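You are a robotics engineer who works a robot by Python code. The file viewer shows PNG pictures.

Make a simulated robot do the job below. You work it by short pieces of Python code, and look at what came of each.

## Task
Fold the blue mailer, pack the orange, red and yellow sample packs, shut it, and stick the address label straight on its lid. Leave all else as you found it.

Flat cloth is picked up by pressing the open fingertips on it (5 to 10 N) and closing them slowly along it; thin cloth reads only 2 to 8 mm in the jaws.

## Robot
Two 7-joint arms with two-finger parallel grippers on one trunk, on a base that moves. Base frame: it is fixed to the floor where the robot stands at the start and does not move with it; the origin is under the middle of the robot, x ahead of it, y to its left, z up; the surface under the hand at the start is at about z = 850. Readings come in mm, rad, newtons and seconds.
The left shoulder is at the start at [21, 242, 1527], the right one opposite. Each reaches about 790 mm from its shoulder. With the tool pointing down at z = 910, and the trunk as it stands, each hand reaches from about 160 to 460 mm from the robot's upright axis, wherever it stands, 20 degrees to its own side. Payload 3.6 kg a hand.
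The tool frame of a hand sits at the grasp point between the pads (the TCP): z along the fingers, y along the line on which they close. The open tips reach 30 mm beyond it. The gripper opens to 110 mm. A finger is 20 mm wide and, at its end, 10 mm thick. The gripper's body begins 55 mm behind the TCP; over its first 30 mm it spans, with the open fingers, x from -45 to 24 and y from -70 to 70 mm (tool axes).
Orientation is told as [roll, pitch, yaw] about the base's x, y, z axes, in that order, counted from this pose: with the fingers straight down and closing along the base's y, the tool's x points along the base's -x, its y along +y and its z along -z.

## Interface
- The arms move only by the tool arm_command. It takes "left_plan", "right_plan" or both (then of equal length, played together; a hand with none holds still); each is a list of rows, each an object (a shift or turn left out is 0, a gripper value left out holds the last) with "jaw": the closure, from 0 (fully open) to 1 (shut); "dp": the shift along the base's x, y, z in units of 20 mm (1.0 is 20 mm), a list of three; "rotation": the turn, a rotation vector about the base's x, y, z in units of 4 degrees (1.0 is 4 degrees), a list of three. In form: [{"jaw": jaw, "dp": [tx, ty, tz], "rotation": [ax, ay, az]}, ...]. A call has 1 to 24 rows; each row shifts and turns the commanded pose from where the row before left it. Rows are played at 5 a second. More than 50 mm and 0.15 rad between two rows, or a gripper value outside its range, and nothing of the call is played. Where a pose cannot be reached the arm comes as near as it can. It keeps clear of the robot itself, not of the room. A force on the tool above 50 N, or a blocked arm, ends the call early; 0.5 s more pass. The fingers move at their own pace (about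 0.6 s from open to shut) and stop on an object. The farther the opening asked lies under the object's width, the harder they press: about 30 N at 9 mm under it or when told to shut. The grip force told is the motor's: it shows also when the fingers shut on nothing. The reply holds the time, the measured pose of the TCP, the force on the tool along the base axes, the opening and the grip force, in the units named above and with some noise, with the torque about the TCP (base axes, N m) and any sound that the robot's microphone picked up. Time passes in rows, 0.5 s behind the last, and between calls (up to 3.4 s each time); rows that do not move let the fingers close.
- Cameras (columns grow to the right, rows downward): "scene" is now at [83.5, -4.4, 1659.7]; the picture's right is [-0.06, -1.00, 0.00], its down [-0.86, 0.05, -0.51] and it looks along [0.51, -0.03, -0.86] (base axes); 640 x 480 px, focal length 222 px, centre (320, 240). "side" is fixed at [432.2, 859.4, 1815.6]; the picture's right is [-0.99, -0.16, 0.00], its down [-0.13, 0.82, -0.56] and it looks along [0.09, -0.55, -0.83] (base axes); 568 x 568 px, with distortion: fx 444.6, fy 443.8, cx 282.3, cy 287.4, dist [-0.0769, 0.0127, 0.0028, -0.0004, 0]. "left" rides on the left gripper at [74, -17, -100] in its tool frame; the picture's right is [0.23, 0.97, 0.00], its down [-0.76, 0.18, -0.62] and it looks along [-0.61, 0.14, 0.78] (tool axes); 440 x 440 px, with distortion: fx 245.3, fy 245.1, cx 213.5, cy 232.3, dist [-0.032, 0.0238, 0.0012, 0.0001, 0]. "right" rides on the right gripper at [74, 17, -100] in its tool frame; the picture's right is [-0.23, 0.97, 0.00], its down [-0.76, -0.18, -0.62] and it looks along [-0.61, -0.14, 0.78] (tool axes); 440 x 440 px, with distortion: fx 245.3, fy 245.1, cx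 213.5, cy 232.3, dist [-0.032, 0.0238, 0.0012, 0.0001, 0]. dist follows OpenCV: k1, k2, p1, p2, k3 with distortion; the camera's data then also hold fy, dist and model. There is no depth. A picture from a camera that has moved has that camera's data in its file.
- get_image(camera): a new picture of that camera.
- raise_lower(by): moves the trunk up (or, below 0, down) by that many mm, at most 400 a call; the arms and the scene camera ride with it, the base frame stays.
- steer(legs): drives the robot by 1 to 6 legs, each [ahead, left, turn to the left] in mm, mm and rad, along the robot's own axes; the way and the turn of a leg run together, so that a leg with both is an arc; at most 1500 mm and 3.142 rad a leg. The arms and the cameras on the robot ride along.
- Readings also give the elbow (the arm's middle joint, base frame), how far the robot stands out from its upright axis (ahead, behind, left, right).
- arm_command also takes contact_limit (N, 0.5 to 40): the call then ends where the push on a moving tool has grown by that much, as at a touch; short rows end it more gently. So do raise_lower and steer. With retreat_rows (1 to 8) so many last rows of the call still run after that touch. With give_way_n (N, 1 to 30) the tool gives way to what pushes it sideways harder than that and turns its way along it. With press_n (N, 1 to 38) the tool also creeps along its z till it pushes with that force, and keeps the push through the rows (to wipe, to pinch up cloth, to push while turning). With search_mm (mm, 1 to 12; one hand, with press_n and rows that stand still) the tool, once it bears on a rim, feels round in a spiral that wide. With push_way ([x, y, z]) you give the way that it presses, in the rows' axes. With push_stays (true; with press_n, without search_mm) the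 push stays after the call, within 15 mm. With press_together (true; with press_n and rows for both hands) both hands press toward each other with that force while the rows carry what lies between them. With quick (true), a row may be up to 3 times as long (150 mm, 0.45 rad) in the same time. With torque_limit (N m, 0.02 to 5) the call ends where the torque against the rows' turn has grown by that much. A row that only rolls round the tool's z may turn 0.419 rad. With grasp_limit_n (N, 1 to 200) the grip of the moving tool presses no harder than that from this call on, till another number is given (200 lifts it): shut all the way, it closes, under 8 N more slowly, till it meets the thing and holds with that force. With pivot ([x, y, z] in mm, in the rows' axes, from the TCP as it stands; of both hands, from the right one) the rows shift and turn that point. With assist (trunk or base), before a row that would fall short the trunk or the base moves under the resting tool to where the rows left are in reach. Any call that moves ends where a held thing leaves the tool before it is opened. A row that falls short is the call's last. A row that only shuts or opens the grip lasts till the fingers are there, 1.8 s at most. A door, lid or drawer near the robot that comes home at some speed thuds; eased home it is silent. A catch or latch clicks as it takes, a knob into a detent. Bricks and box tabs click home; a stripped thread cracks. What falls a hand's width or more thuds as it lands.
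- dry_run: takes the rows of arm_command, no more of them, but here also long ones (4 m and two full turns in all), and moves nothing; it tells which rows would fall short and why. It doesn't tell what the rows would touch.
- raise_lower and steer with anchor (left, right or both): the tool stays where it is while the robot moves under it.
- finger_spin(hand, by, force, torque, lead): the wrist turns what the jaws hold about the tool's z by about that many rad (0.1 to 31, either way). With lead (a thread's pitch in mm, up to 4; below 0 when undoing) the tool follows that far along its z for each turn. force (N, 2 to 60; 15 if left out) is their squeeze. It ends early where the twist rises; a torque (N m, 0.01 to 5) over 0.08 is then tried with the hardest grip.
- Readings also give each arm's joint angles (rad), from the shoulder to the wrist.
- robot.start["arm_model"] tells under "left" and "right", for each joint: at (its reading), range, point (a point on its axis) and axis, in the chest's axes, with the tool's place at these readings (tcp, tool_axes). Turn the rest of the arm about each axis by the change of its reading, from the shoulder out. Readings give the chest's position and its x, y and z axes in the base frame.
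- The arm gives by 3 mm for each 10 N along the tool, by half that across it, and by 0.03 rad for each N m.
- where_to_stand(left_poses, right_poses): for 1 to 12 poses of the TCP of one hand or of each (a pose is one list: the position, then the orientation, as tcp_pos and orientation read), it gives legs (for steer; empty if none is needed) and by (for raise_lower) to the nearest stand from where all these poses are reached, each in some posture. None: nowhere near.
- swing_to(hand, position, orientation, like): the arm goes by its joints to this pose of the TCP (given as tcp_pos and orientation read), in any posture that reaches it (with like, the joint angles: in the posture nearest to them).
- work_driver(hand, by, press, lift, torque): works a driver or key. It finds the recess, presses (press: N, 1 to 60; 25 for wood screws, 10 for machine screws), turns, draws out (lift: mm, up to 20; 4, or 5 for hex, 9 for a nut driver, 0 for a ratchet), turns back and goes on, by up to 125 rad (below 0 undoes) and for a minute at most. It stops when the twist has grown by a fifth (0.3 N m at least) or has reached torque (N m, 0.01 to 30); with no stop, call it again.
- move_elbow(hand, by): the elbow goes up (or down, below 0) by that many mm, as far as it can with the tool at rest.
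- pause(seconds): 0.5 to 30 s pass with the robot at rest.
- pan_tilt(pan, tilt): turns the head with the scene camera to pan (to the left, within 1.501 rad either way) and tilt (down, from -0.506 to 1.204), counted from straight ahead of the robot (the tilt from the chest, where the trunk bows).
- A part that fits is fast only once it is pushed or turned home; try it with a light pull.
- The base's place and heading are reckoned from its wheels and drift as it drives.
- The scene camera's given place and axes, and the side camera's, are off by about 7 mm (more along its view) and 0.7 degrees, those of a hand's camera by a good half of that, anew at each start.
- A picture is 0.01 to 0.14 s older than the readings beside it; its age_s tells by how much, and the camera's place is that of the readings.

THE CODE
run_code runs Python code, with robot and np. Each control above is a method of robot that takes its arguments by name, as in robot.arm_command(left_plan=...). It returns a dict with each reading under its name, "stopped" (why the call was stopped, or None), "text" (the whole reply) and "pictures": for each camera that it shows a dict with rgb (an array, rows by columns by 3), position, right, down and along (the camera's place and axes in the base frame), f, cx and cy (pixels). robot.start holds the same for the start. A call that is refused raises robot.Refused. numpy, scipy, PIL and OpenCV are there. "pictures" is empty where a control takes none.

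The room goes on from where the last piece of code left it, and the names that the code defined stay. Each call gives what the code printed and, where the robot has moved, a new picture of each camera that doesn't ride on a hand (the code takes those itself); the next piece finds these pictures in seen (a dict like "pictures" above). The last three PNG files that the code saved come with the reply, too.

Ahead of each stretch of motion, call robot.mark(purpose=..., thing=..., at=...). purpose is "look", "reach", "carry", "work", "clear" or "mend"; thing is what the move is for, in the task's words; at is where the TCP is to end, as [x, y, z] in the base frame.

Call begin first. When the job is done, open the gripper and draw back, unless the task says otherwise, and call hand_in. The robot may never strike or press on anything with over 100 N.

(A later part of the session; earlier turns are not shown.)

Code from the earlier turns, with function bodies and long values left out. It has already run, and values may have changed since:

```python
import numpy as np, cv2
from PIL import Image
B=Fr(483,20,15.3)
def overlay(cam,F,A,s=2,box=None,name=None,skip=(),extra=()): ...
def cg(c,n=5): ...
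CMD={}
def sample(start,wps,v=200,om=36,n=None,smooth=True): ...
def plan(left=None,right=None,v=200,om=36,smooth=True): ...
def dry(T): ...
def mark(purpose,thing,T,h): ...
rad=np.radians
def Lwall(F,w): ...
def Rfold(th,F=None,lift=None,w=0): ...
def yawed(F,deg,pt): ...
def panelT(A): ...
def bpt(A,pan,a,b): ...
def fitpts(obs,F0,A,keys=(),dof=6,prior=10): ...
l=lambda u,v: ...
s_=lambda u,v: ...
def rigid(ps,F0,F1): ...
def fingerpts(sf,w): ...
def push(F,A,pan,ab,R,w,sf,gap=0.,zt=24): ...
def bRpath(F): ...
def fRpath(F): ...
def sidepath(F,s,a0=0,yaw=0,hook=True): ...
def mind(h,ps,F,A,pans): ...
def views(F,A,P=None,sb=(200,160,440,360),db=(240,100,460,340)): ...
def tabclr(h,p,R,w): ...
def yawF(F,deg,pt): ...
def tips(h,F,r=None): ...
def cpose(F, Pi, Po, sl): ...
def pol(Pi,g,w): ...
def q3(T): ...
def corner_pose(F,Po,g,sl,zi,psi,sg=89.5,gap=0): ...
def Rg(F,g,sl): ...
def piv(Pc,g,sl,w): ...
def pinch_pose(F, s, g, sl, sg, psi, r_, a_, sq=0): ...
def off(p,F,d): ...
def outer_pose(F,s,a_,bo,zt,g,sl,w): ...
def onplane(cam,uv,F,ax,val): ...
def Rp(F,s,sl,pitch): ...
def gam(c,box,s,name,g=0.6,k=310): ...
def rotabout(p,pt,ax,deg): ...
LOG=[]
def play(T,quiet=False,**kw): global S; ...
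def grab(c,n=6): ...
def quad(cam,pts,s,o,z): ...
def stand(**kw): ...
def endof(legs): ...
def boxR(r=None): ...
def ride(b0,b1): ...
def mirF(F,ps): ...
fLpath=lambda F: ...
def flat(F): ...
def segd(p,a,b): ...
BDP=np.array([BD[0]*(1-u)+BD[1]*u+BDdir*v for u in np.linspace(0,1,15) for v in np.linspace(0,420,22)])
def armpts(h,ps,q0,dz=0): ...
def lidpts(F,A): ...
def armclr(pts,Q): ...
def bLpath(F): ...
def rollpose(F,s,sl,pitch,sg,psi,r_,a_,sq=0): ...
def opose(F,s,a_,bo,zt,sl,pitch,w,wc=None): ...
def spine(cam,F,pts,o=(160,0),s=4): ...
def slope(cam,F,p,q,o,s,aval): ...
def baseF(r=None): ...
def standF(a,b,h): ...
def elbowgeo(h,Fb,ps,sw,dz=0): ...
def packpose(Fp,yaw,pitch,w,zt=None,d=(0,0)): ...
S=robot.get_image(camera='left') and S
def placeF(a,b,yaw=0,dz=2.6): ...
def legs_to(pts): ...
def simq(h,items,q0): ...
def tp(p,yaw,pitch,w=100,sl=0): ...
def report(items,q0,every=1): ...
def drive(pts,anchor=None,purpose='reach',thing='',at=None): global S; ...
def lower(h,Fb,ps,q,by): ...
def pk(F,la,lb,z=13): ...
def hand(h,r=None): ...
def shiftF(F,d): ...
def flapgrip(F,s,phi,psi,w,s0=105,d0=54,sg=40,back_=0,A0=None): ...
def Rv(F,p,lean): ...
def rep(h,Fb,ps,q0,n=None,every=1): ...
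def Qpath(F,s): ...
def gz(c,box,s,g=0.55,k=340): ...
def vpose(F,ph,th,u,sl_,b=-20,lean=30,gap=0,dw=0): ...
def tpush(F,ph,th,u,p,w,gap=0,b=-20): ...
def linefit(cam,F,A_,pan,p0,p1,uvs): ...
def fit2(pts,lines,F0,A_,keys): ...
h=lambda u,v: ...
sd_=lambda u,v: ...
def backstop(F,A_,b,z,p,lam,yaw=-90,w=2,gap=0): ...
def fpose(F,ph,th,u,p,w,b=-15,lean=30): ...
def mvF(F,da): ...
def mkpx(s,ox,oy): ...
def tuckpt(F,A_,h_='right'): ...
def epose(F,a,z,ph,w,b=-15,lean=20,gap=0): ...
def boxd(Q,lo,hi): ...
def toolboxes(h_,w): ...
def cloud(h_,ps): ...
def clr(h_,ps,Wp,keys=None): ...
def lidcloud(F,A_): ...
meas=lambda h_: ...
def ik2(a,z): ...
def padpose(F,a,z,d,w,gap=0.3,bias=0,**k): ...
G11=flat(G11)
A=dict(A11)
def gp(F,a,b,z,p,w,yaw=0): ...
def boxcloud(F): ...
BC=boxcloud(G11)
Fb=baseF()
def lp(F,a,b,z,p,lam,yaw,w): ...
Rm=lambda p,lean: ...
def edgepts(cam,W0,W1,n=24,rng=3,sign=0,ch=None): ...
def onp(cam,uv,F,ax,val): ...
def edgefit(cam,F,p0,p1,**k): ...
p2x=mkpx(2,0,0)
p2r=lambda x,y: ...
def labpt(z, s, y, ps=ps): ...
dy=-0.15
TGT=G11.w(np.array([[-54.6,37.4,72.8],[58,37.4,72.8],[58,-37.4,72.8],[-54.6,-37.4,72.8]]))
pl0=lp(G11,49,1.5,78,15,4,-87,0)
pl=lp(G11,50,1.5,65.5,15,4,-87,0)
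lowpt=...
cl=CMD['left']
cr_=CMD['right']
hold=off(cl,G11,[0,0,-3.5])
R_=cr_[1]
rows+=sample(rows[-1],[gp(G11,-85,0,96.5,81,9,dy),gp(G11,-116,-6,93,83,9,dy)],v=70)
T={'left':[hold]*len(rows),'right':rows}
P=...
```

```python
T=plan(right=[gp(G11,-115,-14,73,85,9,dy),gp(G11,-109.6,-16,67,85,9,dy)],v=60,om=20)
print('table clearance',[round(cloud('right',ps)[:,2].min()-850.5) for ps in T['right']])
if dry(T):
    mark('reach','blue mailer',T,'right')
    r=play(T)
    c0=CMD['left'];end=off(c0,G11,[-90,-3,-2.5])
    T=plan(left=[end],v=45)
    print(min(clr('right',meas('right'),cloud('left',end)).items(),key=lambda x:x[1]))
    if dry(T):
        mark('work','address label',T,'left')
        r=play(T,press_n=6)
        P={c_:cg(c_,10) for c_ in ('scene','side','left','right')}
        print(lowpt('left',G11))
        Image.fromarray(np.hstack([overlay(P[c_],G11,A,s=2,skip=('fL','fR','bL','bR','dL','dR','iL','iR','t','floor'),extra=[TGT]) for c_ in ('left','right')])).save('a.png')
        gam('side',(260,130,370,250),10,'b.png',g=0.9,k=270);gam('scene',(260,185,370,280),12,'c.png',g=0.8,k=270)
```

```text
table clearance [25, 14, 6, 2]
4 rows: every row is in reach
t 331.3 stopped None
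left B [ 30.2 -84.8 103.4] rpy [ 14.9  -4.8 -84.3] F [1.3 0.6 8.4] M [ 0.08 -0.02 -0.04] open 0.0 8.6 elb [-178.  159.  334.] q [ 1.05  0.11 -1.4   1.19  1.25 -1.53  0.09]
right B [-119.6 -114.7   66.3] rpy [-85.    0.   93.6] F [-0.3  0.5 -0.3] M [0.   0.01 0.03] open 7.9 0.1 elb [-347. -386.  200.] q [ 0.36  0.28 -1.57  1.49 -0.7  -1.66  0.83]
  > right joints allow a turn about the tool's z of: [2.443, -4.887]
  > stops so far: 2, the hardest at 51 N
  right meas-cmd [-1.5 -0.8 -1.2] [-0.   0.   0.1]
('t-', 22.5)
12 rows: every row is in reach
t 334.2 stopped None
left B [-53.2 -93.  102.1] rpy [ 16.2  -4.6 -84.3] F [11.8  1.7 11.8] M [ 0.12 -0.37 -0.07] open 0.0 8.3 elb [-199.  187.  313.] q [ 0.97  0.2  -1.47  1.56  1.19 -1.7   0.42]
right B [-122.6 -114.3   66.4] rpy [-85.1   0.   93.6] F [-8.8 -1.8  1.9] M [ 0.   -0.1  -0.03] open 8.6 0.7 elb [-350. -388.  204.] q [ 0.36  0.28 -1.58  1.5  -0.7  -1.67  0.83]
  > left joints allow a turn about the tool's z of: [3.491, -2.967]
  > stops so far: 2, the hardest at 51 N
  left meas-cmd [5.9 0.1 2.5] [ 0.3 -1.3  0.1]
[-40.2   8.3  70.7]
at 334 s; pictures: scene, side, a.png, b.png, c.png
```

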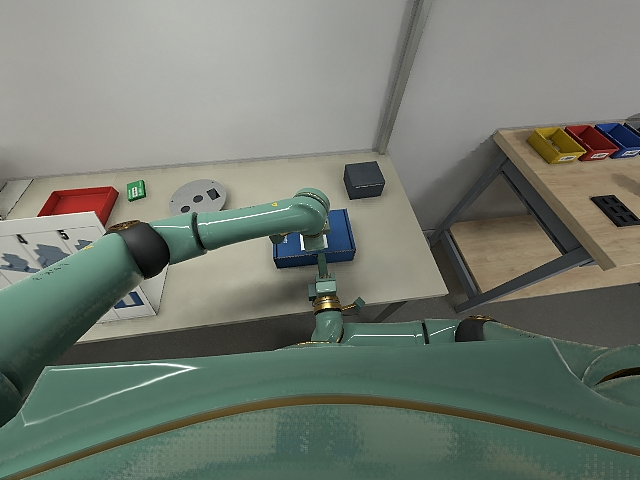

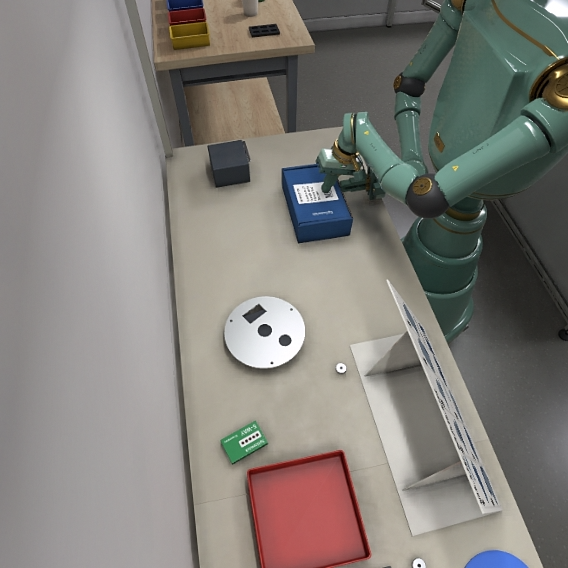

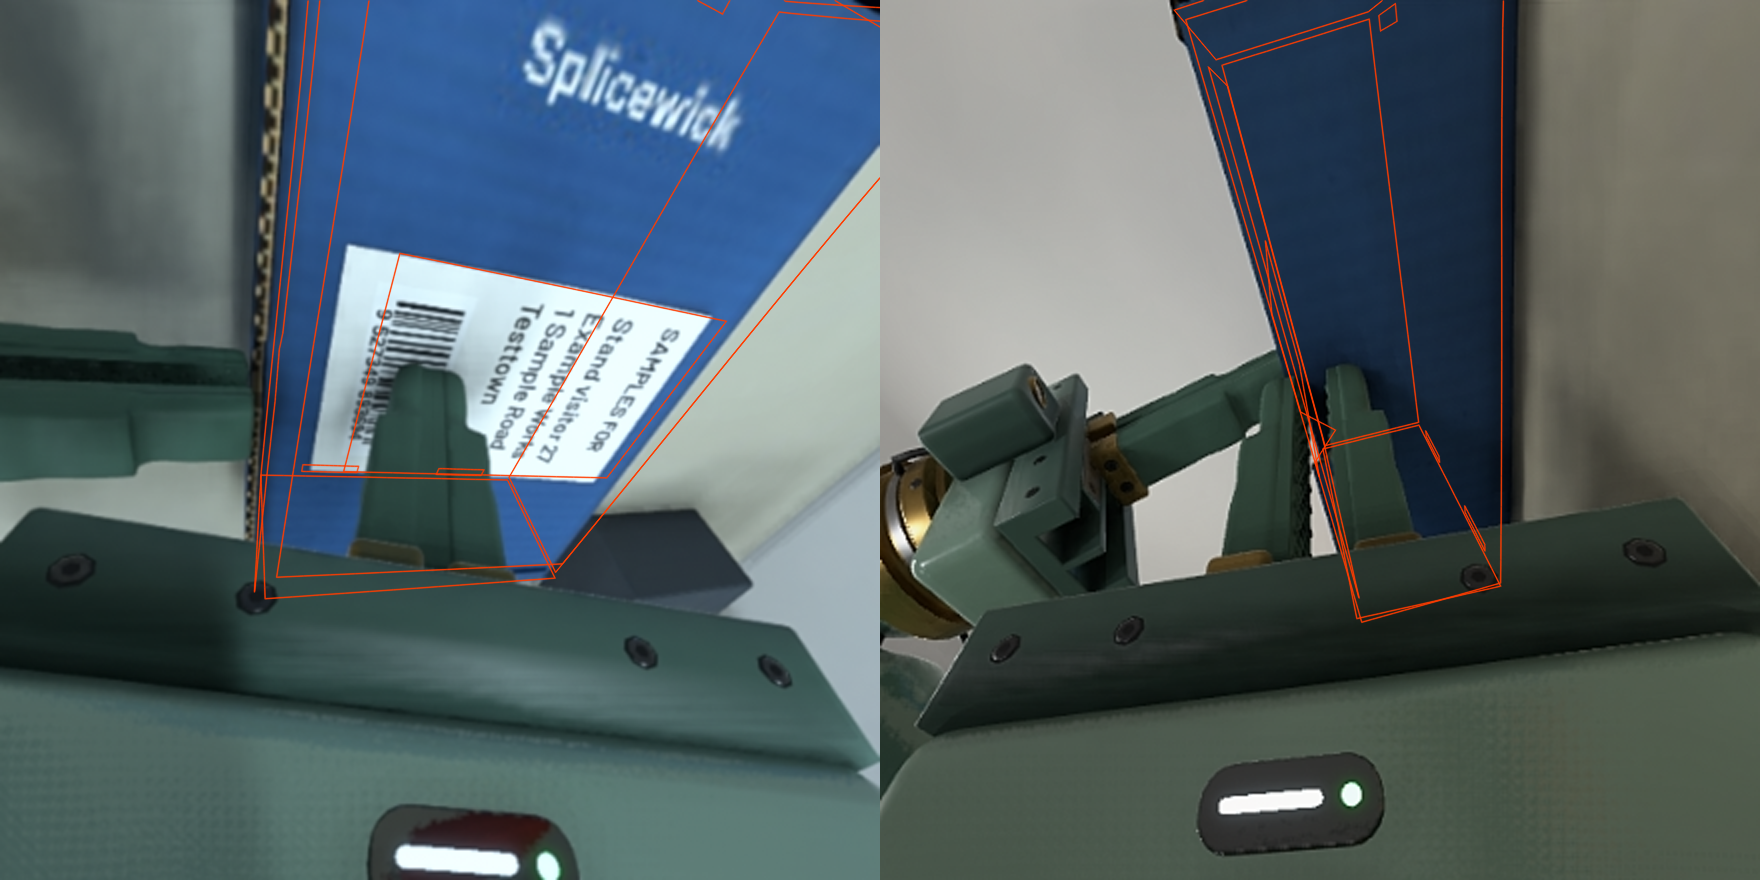

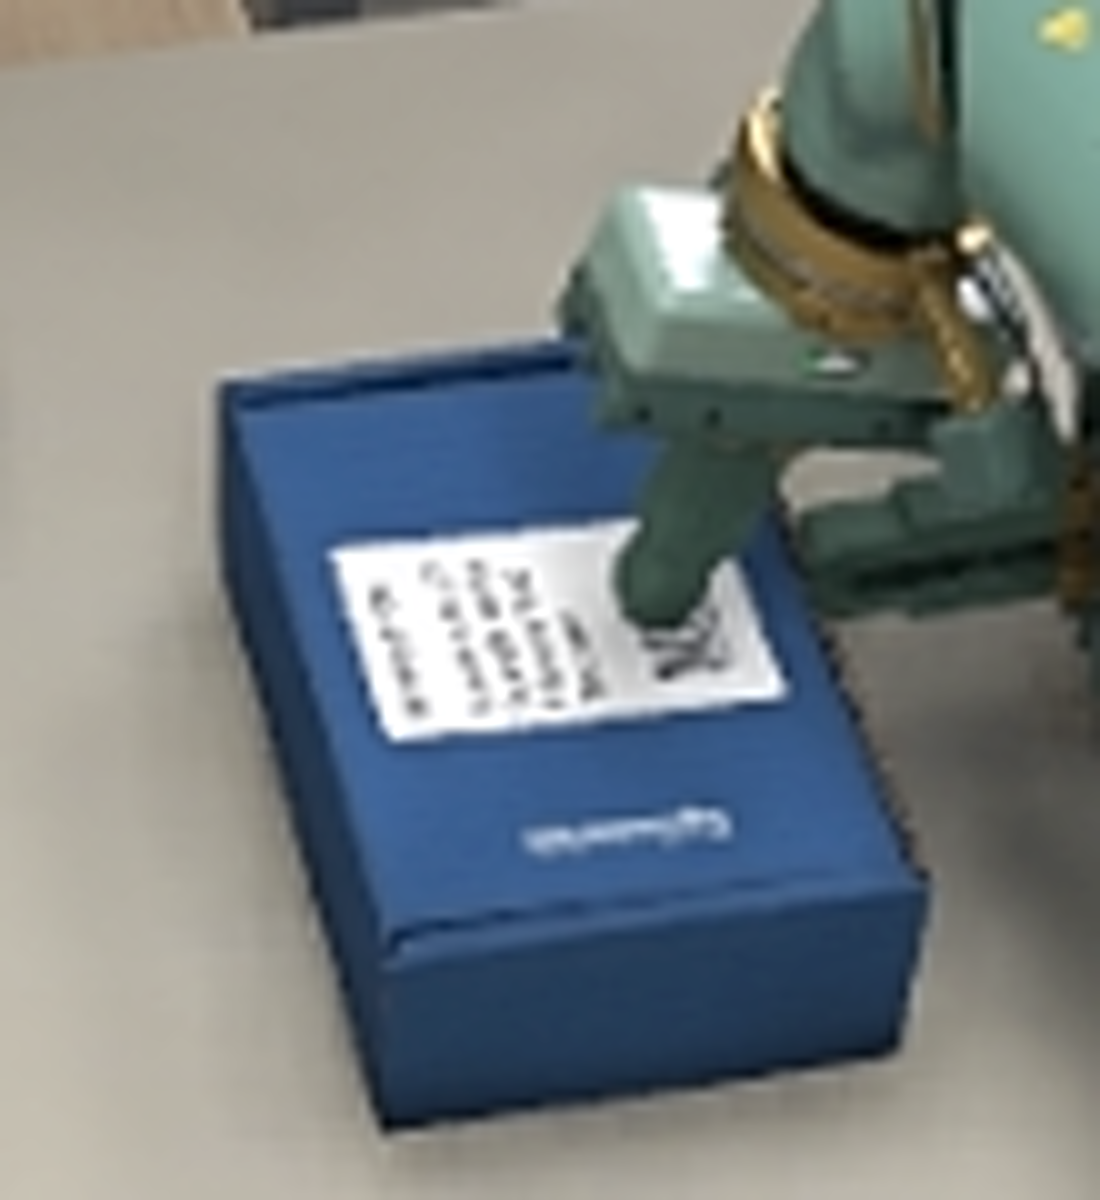

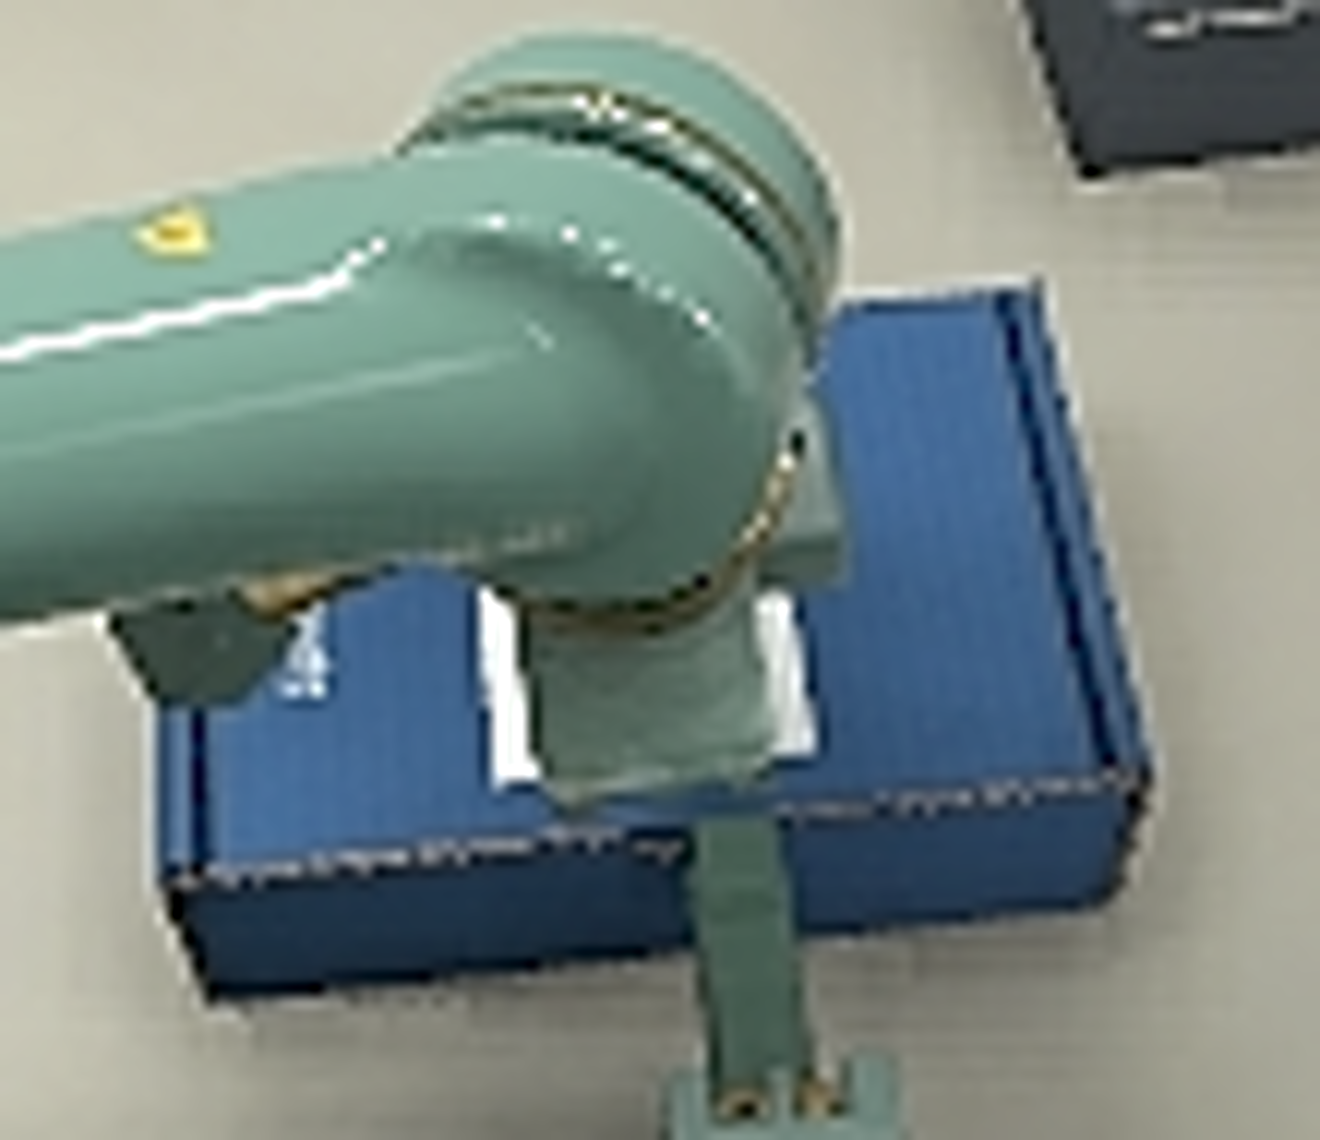

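```python
c0=CMD['left'];e1=off(c0,G11,[-15,0,0.6])
T=plan(left=[e1],v=40)
mark('work','address label',T,'left')
r=play(T,quiet=True);print(lowpt('left',G11),np.round(np.array(r['left_contact_force'])@B.R,1))
WL=[off(e1,G11,[3,3,22]),lp(G11,-32,62,165,17,12,-82,45)]
WR=[gp(G11,-115,-16,68,85,9,dy),gp(G11,-128,-50,104,82,30)]
T=plan(left=WL,right=WR,v=110,om=25);T=q3(T)
for i in range(len(T['left'])): print(np.round(G11.l(T['right'][i][0])),np.round(G11.l(T['left'][i][0])),round(T['left'][i][2]),min(clr('right',T['right'][i],cloud('left',T['left'][i])).values()))
if dry(T):
    mark('clear','blue mailer',T,'left')
    r=play(T)
    P={c_:cg(c_,10) for c_ in ('scene','side','left','right')}
    Image.fromarray(np.hstack([cv2.resize(P[c_]['rgb'],None,fx=2,fy=2,interpolation=cv2.INTER_CUBIC) for c_ in ('left','right')])).save('a.png')
    gam('side',(260,130,370,250),10,'b.png',g=0.9,k=270);gam('right',(130,20,330,280),5,'c.png',g=0.8,k=270)
```

```text
left meas-cmd [ 6.6 -0.7  2.1] [ 0.2 -1.1  0. ]
[-54.8   7.4  70.9] [9.8 1.2 9.3]
[-115.  -16.   68.] [-63.   2. 111.] 0 17.8
[-117.  -20.   71.] [-61.   6. 130.] 4 26.2
[-119.  -24.   75.] [-58.  14. 148.] 13 36.9
[-121.  -30.   82.] [-54.  26. 166.] 22 51.6
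[-124.  -37.   89.] [-49.  40. 182.] 31 67.8
[-126.  -45.   99.] [-44.  58. 196.] 40 81.9
[-128.  -50.  104.] [-41.  68. 203.] 45 89.8
7 rows: every row is in reach
t 337.7 stopped None
left B [-53.8 -25.6 198.6] rpy [ 15.8 -13.6 -82.3] F [ 0.6 -0.4 -0.3] M [0.   0.01 0.01] open 45.5 0.2 elb [-203.  282.  352.] q [ 1.05  0.51 -1.31  1.95  1.39 -1.74  0.46]
right B [-136.  -149.1  102.3] rpy [-82.2   0.   93.8] F [-0.4  0.1 -1. ] M [-0.    0.03  0.01] open 29.7 0.1 elb [-352. -437.  214.] q [ 0.34  0.44 -1.55  1.79 -0.64 -1.68  0.7 ]
  > left joints allow a turn about the tool's z of: [3.491, -2.618]
  > right joints allow a turn about the tool's z of: [2.618, -5.061]
  > stops so far: 2, the hardest at 51 N
  left meas-cmd [ 0.8 -0.2 -4.5] [ 0.1 -0.2 -0.2]
  right meas-cmd [-1.7 -0.1 -2.2] [ 0.  -0.2  0.2]
at 338 s; pictures: scene, side, a.png, b.png, c.png
```

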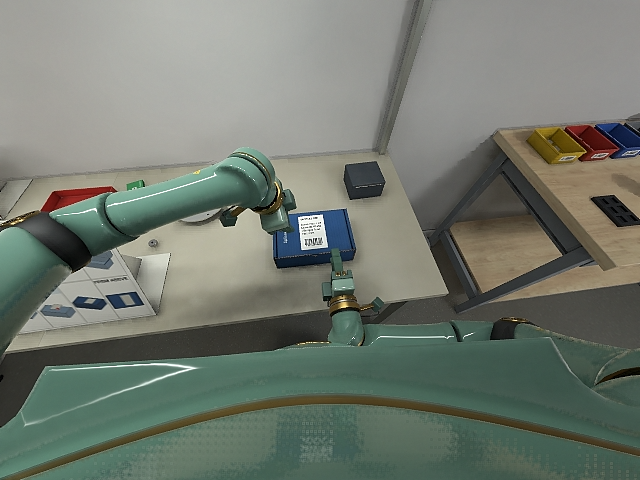

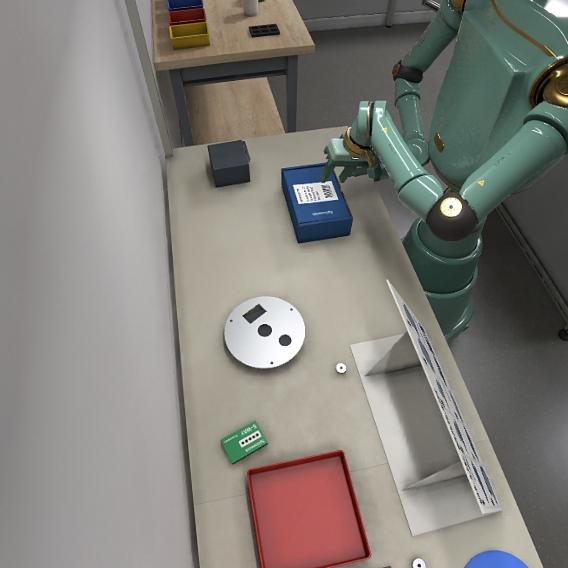

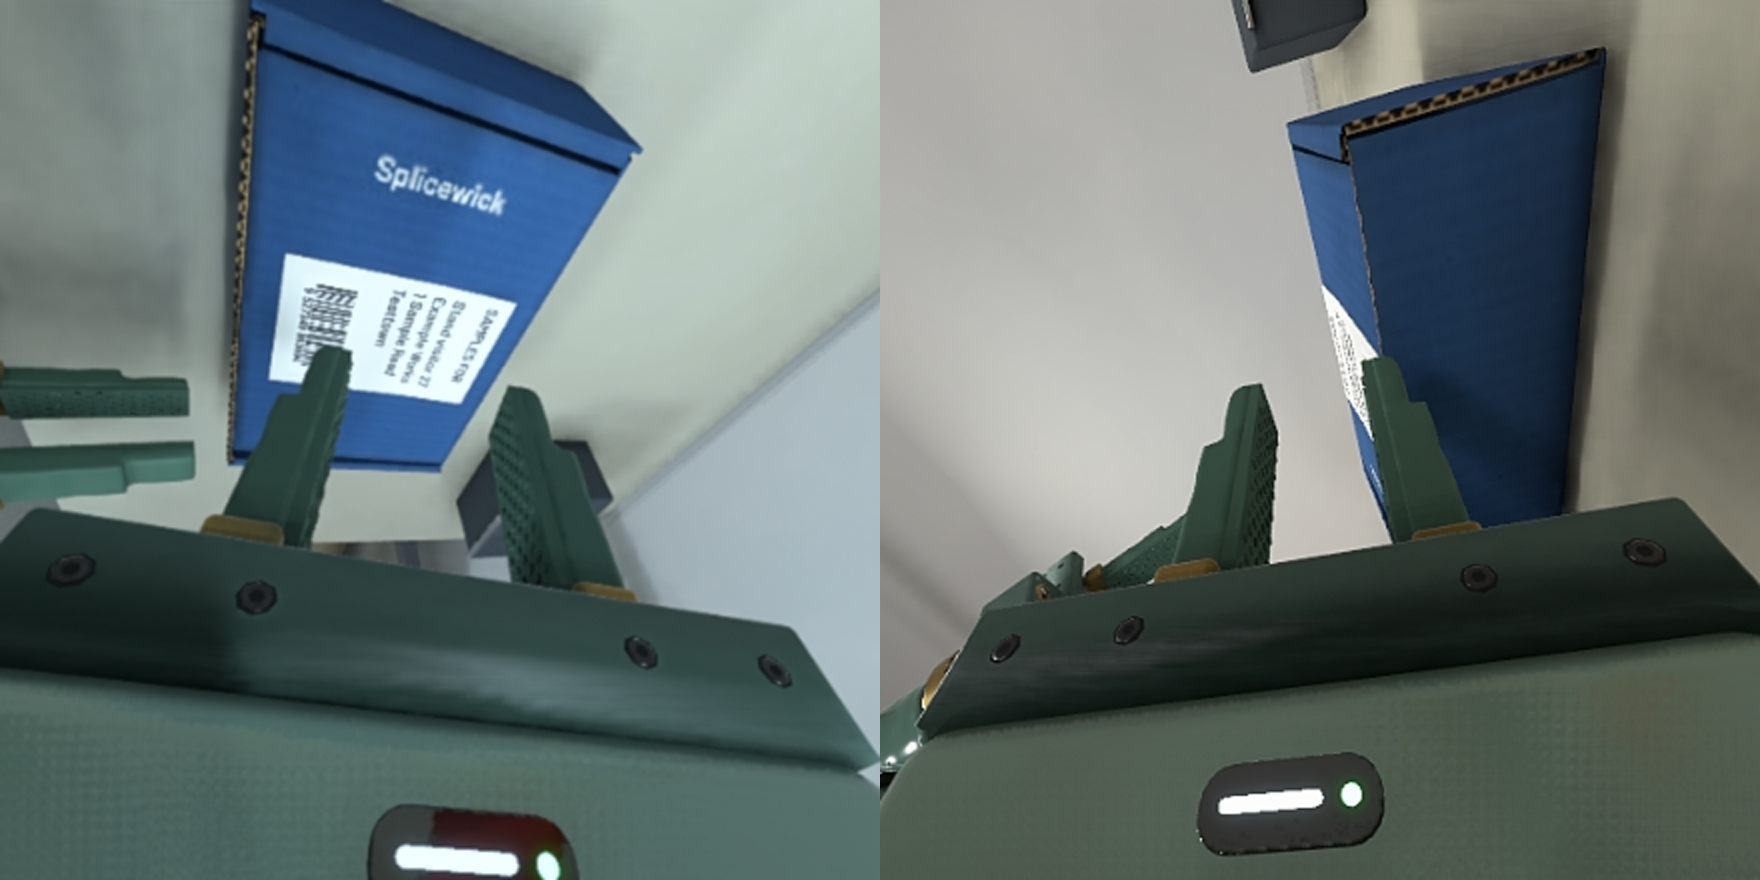

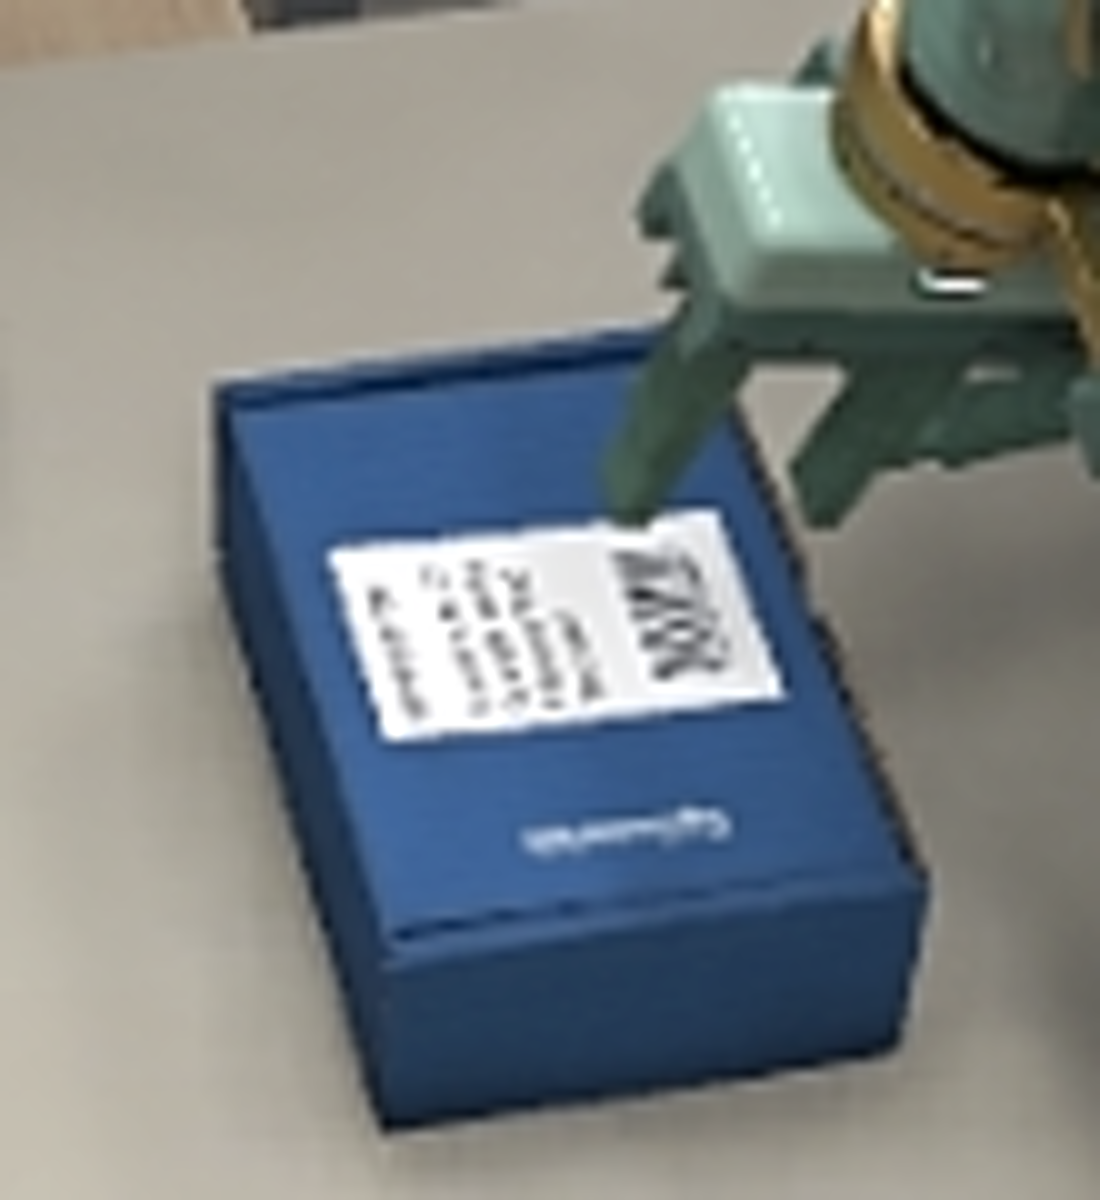

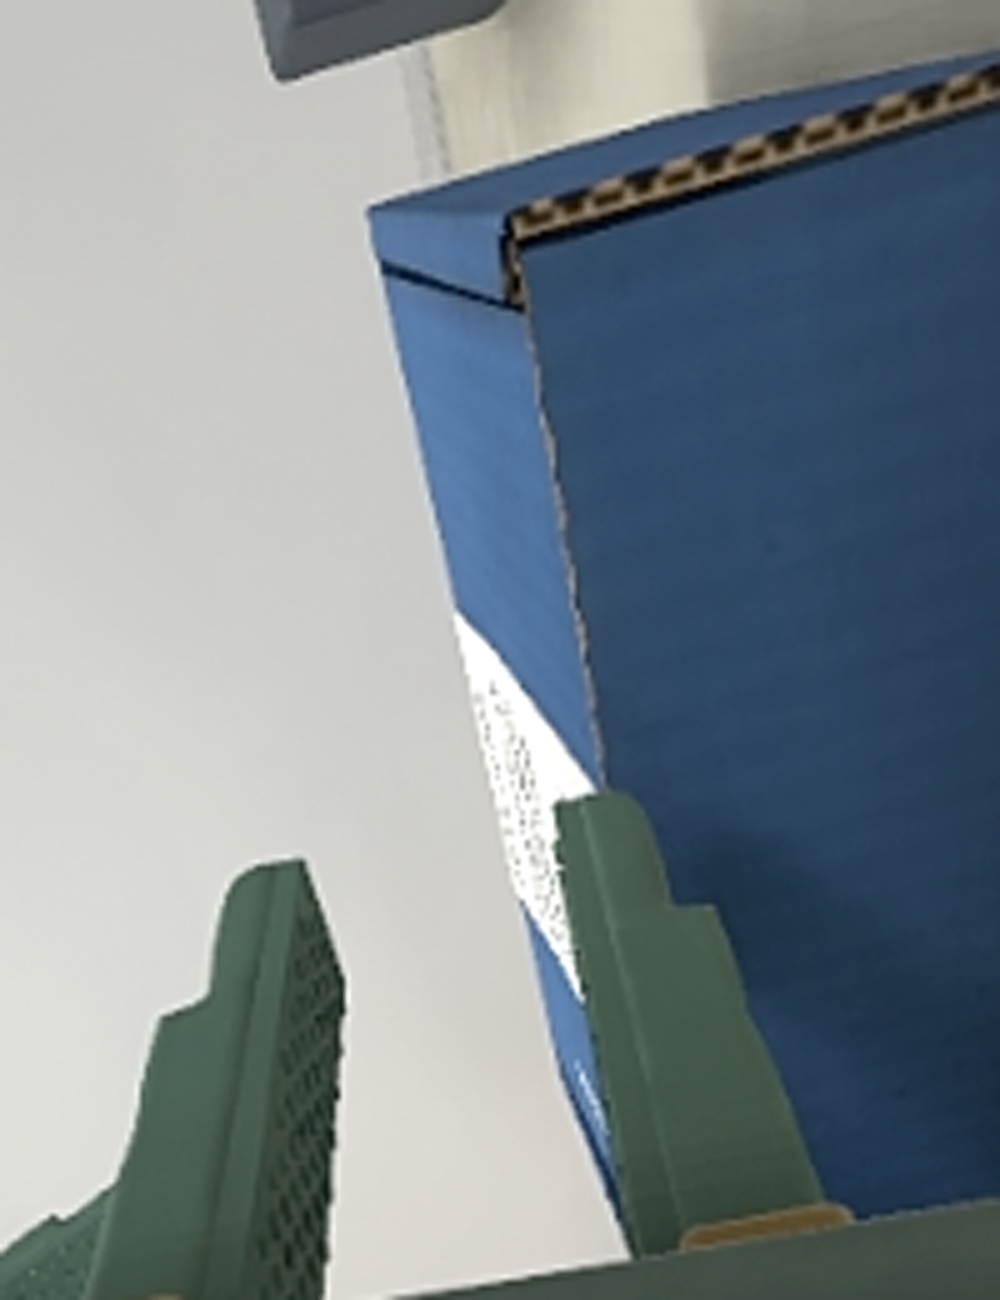

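```python
pts=[(P['left'],('oL',74.5,188),p2x(641,151)),(P['left'],('oR',74.5,-188),p2x(440,471)),(P['left'],('oR',-74.5,-188),p2x(231,464)),(P['left'],('lid',146,105),p2x(620,174)),
     (P['right'],('oR',74.5,-188),p2r(1288,124)),(P['right'],('oR',-74.5,-188),p2r(1344,126)),(P['right'],('floor',-75,-116),p2r(1605,48))]
lines=[(P['left'],'f',(-145,11),(-145,113),[p2x(254,30),p2x(241,230)]),(P['left'],'lid',(145,105),(290,105),[p2x(275,53),p2x(600,167)]),(P['right'],'f',(-145,-113),(-145,-11),[p2r(1352,170),p2r(1378,330)])]
G12,A12=fit2(pts,lines,mvF(G11,-10),{**A,'f':89,'lid':91},('lid','f'));G12=flat(G12)
cam=P['left'];zl=lambda a:72.9-(74.5-a)*np.tan(rad(A12['lid']-90))
print('hinge',edgefit(cam,G12,(75.3,-90,72.3),(75.3,90,72.3),rng=4),'right side',edgefit(cam,G12,(-30,-116,72.5),(65,-116,72.5),rng=4))
print('label far',edgefit(cam,G12,(58,-30,zl(58)),(58,30,zl(58)),rng=4),'near',edgefit(cam,G12,(-54.6,-30,zl(-55)),(-54.6,30,zl(-55)),rng=4))
print([l for t in LOG for l in t.split('\n') if 'heard' in l])
a0=robot.start['pictures']['side']['rgb'];Image.fromarray(cv2.resize(np.hstack([a0,P['side']['rgb']]),None,fx=1.6,fy=1.6,interpolation=cv2.INTER_CUBIC)).save('a.png')
overlay(P['right'],G12,A12,s=3,skip=('fL','fR','bL','bR','dL','dR','iL','iR','t'),name='b.png');
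fL=lp(G11,-75,120,235,25,15,-70,100);fR=gp(G11,-130,-215,215,68,100)
T=plan(left=[fL],right=[gp(G11,-131,-110,150,77,55),fR],v=160,om=30);T=q3(T)
for h_ in T:
    res=simq(h_,[(Fb,p_) for p_ in T[h_]],np.array(S[h_+'_joint angles']));print(h_,np.round(B.l(T[h_][-1][0])),np.round(res[-1][0],2),'elb',np.round(res[-1][2][3]),'wr',np.round(res[-1][2][5]))
print(np.round(B.l(BDP)) if np.abs(BDP).max()>600 else BDP)
dry(T)
```

```text
fit [1.8 1.6 1.4] {'lid': 90.8, 'f': 90.2} [-0.2  0.1  0.5  0.8 -1.2  0.9  0.3  0.2 -1.1  1.9 -2.5  2.3  0.  -0.8 -0.3  0.8  0.  -0.  -0.4 -0.8]
hinge (73.3, -0.28, 0.07) right side (-116.9, 0.14, 0.36)
label far (58.7, -0.09, 0.06) near (-56.6, -0.09, 0.09)
['heard: click, click']
left [-105.   31.  283.] [ 1.12  0.77 -1.23  2.38  1.47 -1.84  0.83] elb [-233.  354.  390.] wr [-186.   75.  449.]
right [-126. -314.  216.] [ 0.46  1.13 -1.38  2.47 -0.17 -1.53  0.49] elb [-370. -598.  353.] wr [-302. -325.  287.]
[[-452.  478. -582.]
 [-449.  498. -582.]
 [-445.  518. -582.]
 [-442.  537. -582.]
 [-439.  557. -582.]
 [-435.  577. -582.]
 [-432.  597. -582.]
 [-429.  616. -582.]
 [-425.  636. -582.]
 [-422.  656. -582.]
 [-419.  675. -582.]
 [-415.  695. -582.]
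 [-412.  715. -582.]
 [-409.  735. -582.]
 [-405.  754. -582.]
 [-402.  774. -582.]
 [-399.  794. -582.]
 [-395.  813. -582.]
 [-392.  833. -582.]
 [-389.  853. -582.]
 [-385.  873. -582.]
 [-382.  892. -582.]
 [-460.  480. -601.]
 [-457.  499. -601.]
 [-454.  519. -601.]
 [-450.  539. -601.]
 [-447.  559. -601.]
 [-444.  578. -601.]
 [-440.  598. -601.]
 [-437.  618. -601.]
 [-434.  637. -601.]
 [-431.  657. -601.]
 [-427.  677. -601.]
 [-424.  697. -601.]
 [-421.  716. -601.]
 [-417.  736. -601.]
 [-414.  756. -601.]
 [-411.  775. -601.]
 [-407.  795. -601.]
 [-404.  815. -601.]
 [-401.  835. -601.]
 [-397.  854. -601.]
 [-394.  874. -601.]
 [-391.  894. -601.]
 [-469.  481. -620.]
 [-466.  501. -620.]
 [-462.  521. -620.]
 [-459.  540. -620.]
 [-456.  560. -620.]
 [-452.  580. -620.]
 [-449.  599. -620.]
 [-446.  619. -620.]
 [-442.  639. -620.]
 [-439.  659. -620.]
 [-436.  678. -620.]
 [-432.  698. -620.]
 [-429.  718. -620.]
 [-426.  737. -620.]
 [-422.  757. -620.]
 [-419.  777. -620.]
 [-416.  797. -620.]
 [-412.  816. -620.]
 [-409.  836. -620.]
 [-406.  856. -620.]
 [-403.  876. -620.]
 [-399.  895. -620.]
 [-478.  483. -639.]
 [-474.  502. -639.]
 [-471.  522. -639.]
 [-468.  542. -639.]
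 [-464.  561. -639.]
 [-461.  581. -639.]
 [-458.  601. -639.]
 [-454.  621. -639.]
 [-451.  640. -639.]
 [-448.  660. -639.]
 [-444.  680. -639.]
 [-441.  699. -639.]
 [-438.  719. -639.]
 [-434.  739. -639.]
 [-431.  759. -639.]
 [-428.  778. -639.]
 [-424.  798. -639.]
 [-421.  818. -639.]
 [-418.  838. -639.]
 [-414.  857. -639.]
 [-411.  877. -639.]
 [-408.  897. -639.]
 [-486.  484. -659.]
 [-483.  504. -659.]
 [-479.  523. -659.]
 [-476.  543. -659.]
 [-473.  563. -659.]
 [-469.  583. -659.]
 [-466.  602. -659.]
 [-463.  622. -659.]
 [-460.  642. -659.]
 [-456.  661. -659.]
 [-453.  681. -659.]
 [-450.  701. -659.]
 [-446.  721. -659.]
 [-443.  740. -659.]
 [-440.  760. -659.]
 [-436.  780. -659.]
 [-433.  800. -659.]
 [-430.  819. -659.]
 [-426.  839. -659.]
 [-423.  859. -659.]
 [-420.  878. -659.]
 [-416.  898. -659.]
 [-495.  485. -678.]
 [-491.  505. -678.]
 [-488.  525. -678.]
 [-485.  545. -678.]
 [-481.  564. -678.]
 [-478.  584. -678.]
 [-475.  604. -678.]
 [-471.  624. -678.]
 [-468.  643. -678.]
 [-465.  663. -678.]
 [-461.  683. -678.]
 [-458.  702. -678.]
 [-455.  722. -678.]
 [-451.  742. -678.]
 [-448.  762. -678.]
 [-445.  781. -678.]
 [-441.  801. -678.]
 [-438.  821. -678.]
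 [-435.  840. -678.]
 [-432.  860. -678.]
 [-428.  880. -678.]
 [-425.  900. -678.]
 [-503.  487. -697.]
 [-500.  507. -697.]
 [-497.  526. -697.]
 [-493.  546. -697.]
 [-490.  566. -697.]
 [-487.  586. -697.]
 [-483.  605. -697.]
 [-480.  625. -697.]
 [-477.  645. -697.]
 [-473.  664. -697.]
 [-470.  684. -697.]
 [-467.  704. -697.]
 [-463.  724. -697.]
 [-460.  743. -697.]
 [-457.  763. -697.]
 [-453.  783. -697.]
 [-450.  802. -697.]
 [-447.  822. -697.]
 [-443.  842. -697.]
 [-440.  862. -697.]
 [-437.  881. -697.]
 [-433.  901. -697.]
 [-512.  488. -716.]
 [-508.  508. -716.]
 [-505.  528. -716.]
 [-502.  548. -716.]
 [-498.  567. -716.]
 [-495.  587. -716.]
 [-492.  607. -716.]
 [-489.  626. -716.]
 [-485.  646. -716.]
 [-482.  666. -716.]
 [-479.  686. -716.]
 [-475.  705. -716.]
 [-472.  725. -716.]
 [-469.  745. -716.]
 [-465.  764. -716.]
 [-462.  784. -716.]
 [-459.  804. -716.]
 [-455.  824. -716.]
 [-452.  843. -716.]
 [-449.  863. -716.]
 [-445.  883. -716.]
 [-442.  903. -716.]
 [-520.  490. -735.]
 [-517.  510. -735.]
 [-514.  529. -735.]
 [-510.  549. -735.]
 [-507.  569. -735.]
 [-504.  588. -735.]
 [-500.  608. -735.]
 [-497.  628. -735.]
 [-494.  648. -735.]
 [-490.  667. -735.]
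 [-487.  687. -735.]
 [-484.  707. -735.]
 [-480.  726. -735.]
 [-477.  746. -735.]
 [-474.  766. -735.]
 [-471.  786. -735.]
 [-467.  805. -735.]
 [-464.  825. -735.]
 [-461.  845. -735.]
 [-457.  865. -735.]
 [-454.  884. -735.]
 [-451.  904. -735.]
 [-529.  491. -754.]
 [-526.  511. -754.]
 [-522.  531. -754.]
 [-519.  550. -754.]
 [-516.  570. -754.]
 [-512.  590. -754.]
 [-509.  610. -754.]
 [-506.  629. -754.]
 [-502.  649. -754.]
 [-499.  669. -754.]
 [-496.  688. -754.]
 [-492.  708. -754.]
 [-489.  728. -754.]
 [-486.  748. -754.]
 [-482.  767. -754.]
 [-479.  787. -754.]
 [-476.  807. -754.]
 [-472.  827. -754.]
 [-469.  846. -754.]
 [-466.  866. -754.]
 [-462.  886. -754.]
 [-459.  905. -754.]
 [-537.  493. -773.]
 [-534.  512. -773.]
 [-531.  532. -773.]
 [-527.  552. -773.]
 [-524.  572. -773.]
 [-521.  591. -773.]
 [-518.  611. -773.]
 [-514.  631. -773.]
 [-511.  650. -773.]
 [-508.  670. -773.]
 [-504.  690. -773.]
 [-501.  710. -773.]
 [-498.  729. -773.]
 [-494.  749. -773.]
 [-491.  769. -773.]
 [-488.  789. -773.]
 [-484.  808. -773.]
 [-481.  828. -773.]
 [-478.  848. -773.]
 [-474.  867. -773.]
 [-471.  887. -773.]
 [-468.  907. -773.]
 [-546.  494. -793.]
 [-543.  514. -793.]
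 [-539.  534. -793.]
 [-536.  553. -793.]
 [-533.  573. -793.]
 [-529.  593. -793.]
 [-526.  613. -793.]
 [-523.  632. -793.]
 [-519.  652. -793.]
 [-516.  672. -793.]
 [-513.  691. -793.]
 [-509.  711. -793.]
 [-506.  731. -793.]
 [-503.  751. -793.]
 [-500.  770. -793.]
 [-496.  790. -793.]
 [-493.  810. -793.]
 [-490.  829. -793.]
 [-486.  849. -793.]
 [-483.  869. -793.]
 [-480.  889. -793.]
 [-476.  908. -793.]
 [-555.  496. -812.]
 [-551.  515. -812.]
 [-548.  535. -812.]
 [-545.  555. -812.]
 [-541.  575. -812.]
 [-538.  594. -812.]
 [-535.  614. -812.]
 [-531.  634. -812.]
 [-528.  653. -812.]
 [-525.  673. -812.]
 [-521.  693. -812.]
 [-518.  713. -812.]
 [-515.  732. -812.]
 [-511.  752. -812.]
 [-508.  772. -812.]
 [-505.  791. -812.]
 [-501.  811. -812.]
 [-498.  831. -812.]
 [-495.  851. -812.]
 [-491.  870. -812.]
 [-488.  890. -812.]
 [-485.  910. -812.]
 [-563.  497. -831.]
 [-560.  517. -831.]
 [-557.  537. -831.]
 [-553.  556. -831.]
 [-550.  576. -831.]
 [-547.  596. -831.]
 [-543.  615. -831.]
 [-540.  635. -831.]
 [-537.  655. -831.]
 [-533.  675. -831.]
 [-530.  694. -831.]
 [-527.  714. -831.]
 [-523.  734. -831.]
 [-520.  753. -831.]
 [-517.  773. -831.]
 [-513.  793. -831.]
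 [-510.  813. -831.]
 [-507.  832. -831.]
 [-503.  852. -831.]
 [-500.  872. -831.]
 [-497.  892. -831.]
 [-493.  911. -831.]
 [-572.  499. -850.]
 [-568.  518. -850.]
 [-565.  538. -850.]
 [-562.  558. -850.]
 [-558.  577. -850.]
 [-555.  597. -850.]
 [-552.  617. -850.]
 [-548.  637. -850.]
 [-545.  656. -850.]
 [-542.  676. -850.]
 [-538.  696. -850.]
 [-535.  715. -850.]
 [-532.  735. -850.]
 [-529.  755. -850.]
 [-525.  775. -850.]
 [-522.  794. -850.]
 [-519.  814. -850.]
 [-515.  834. -850.]
 [-512.  854. -850.]
 [-509.  873. -850.]
 [-505.  893. -850.]
 [-502.  913. -850.]]
8 rows: every row is in reach
at 338 s; pictures: scene, side, a.png, b.png
```

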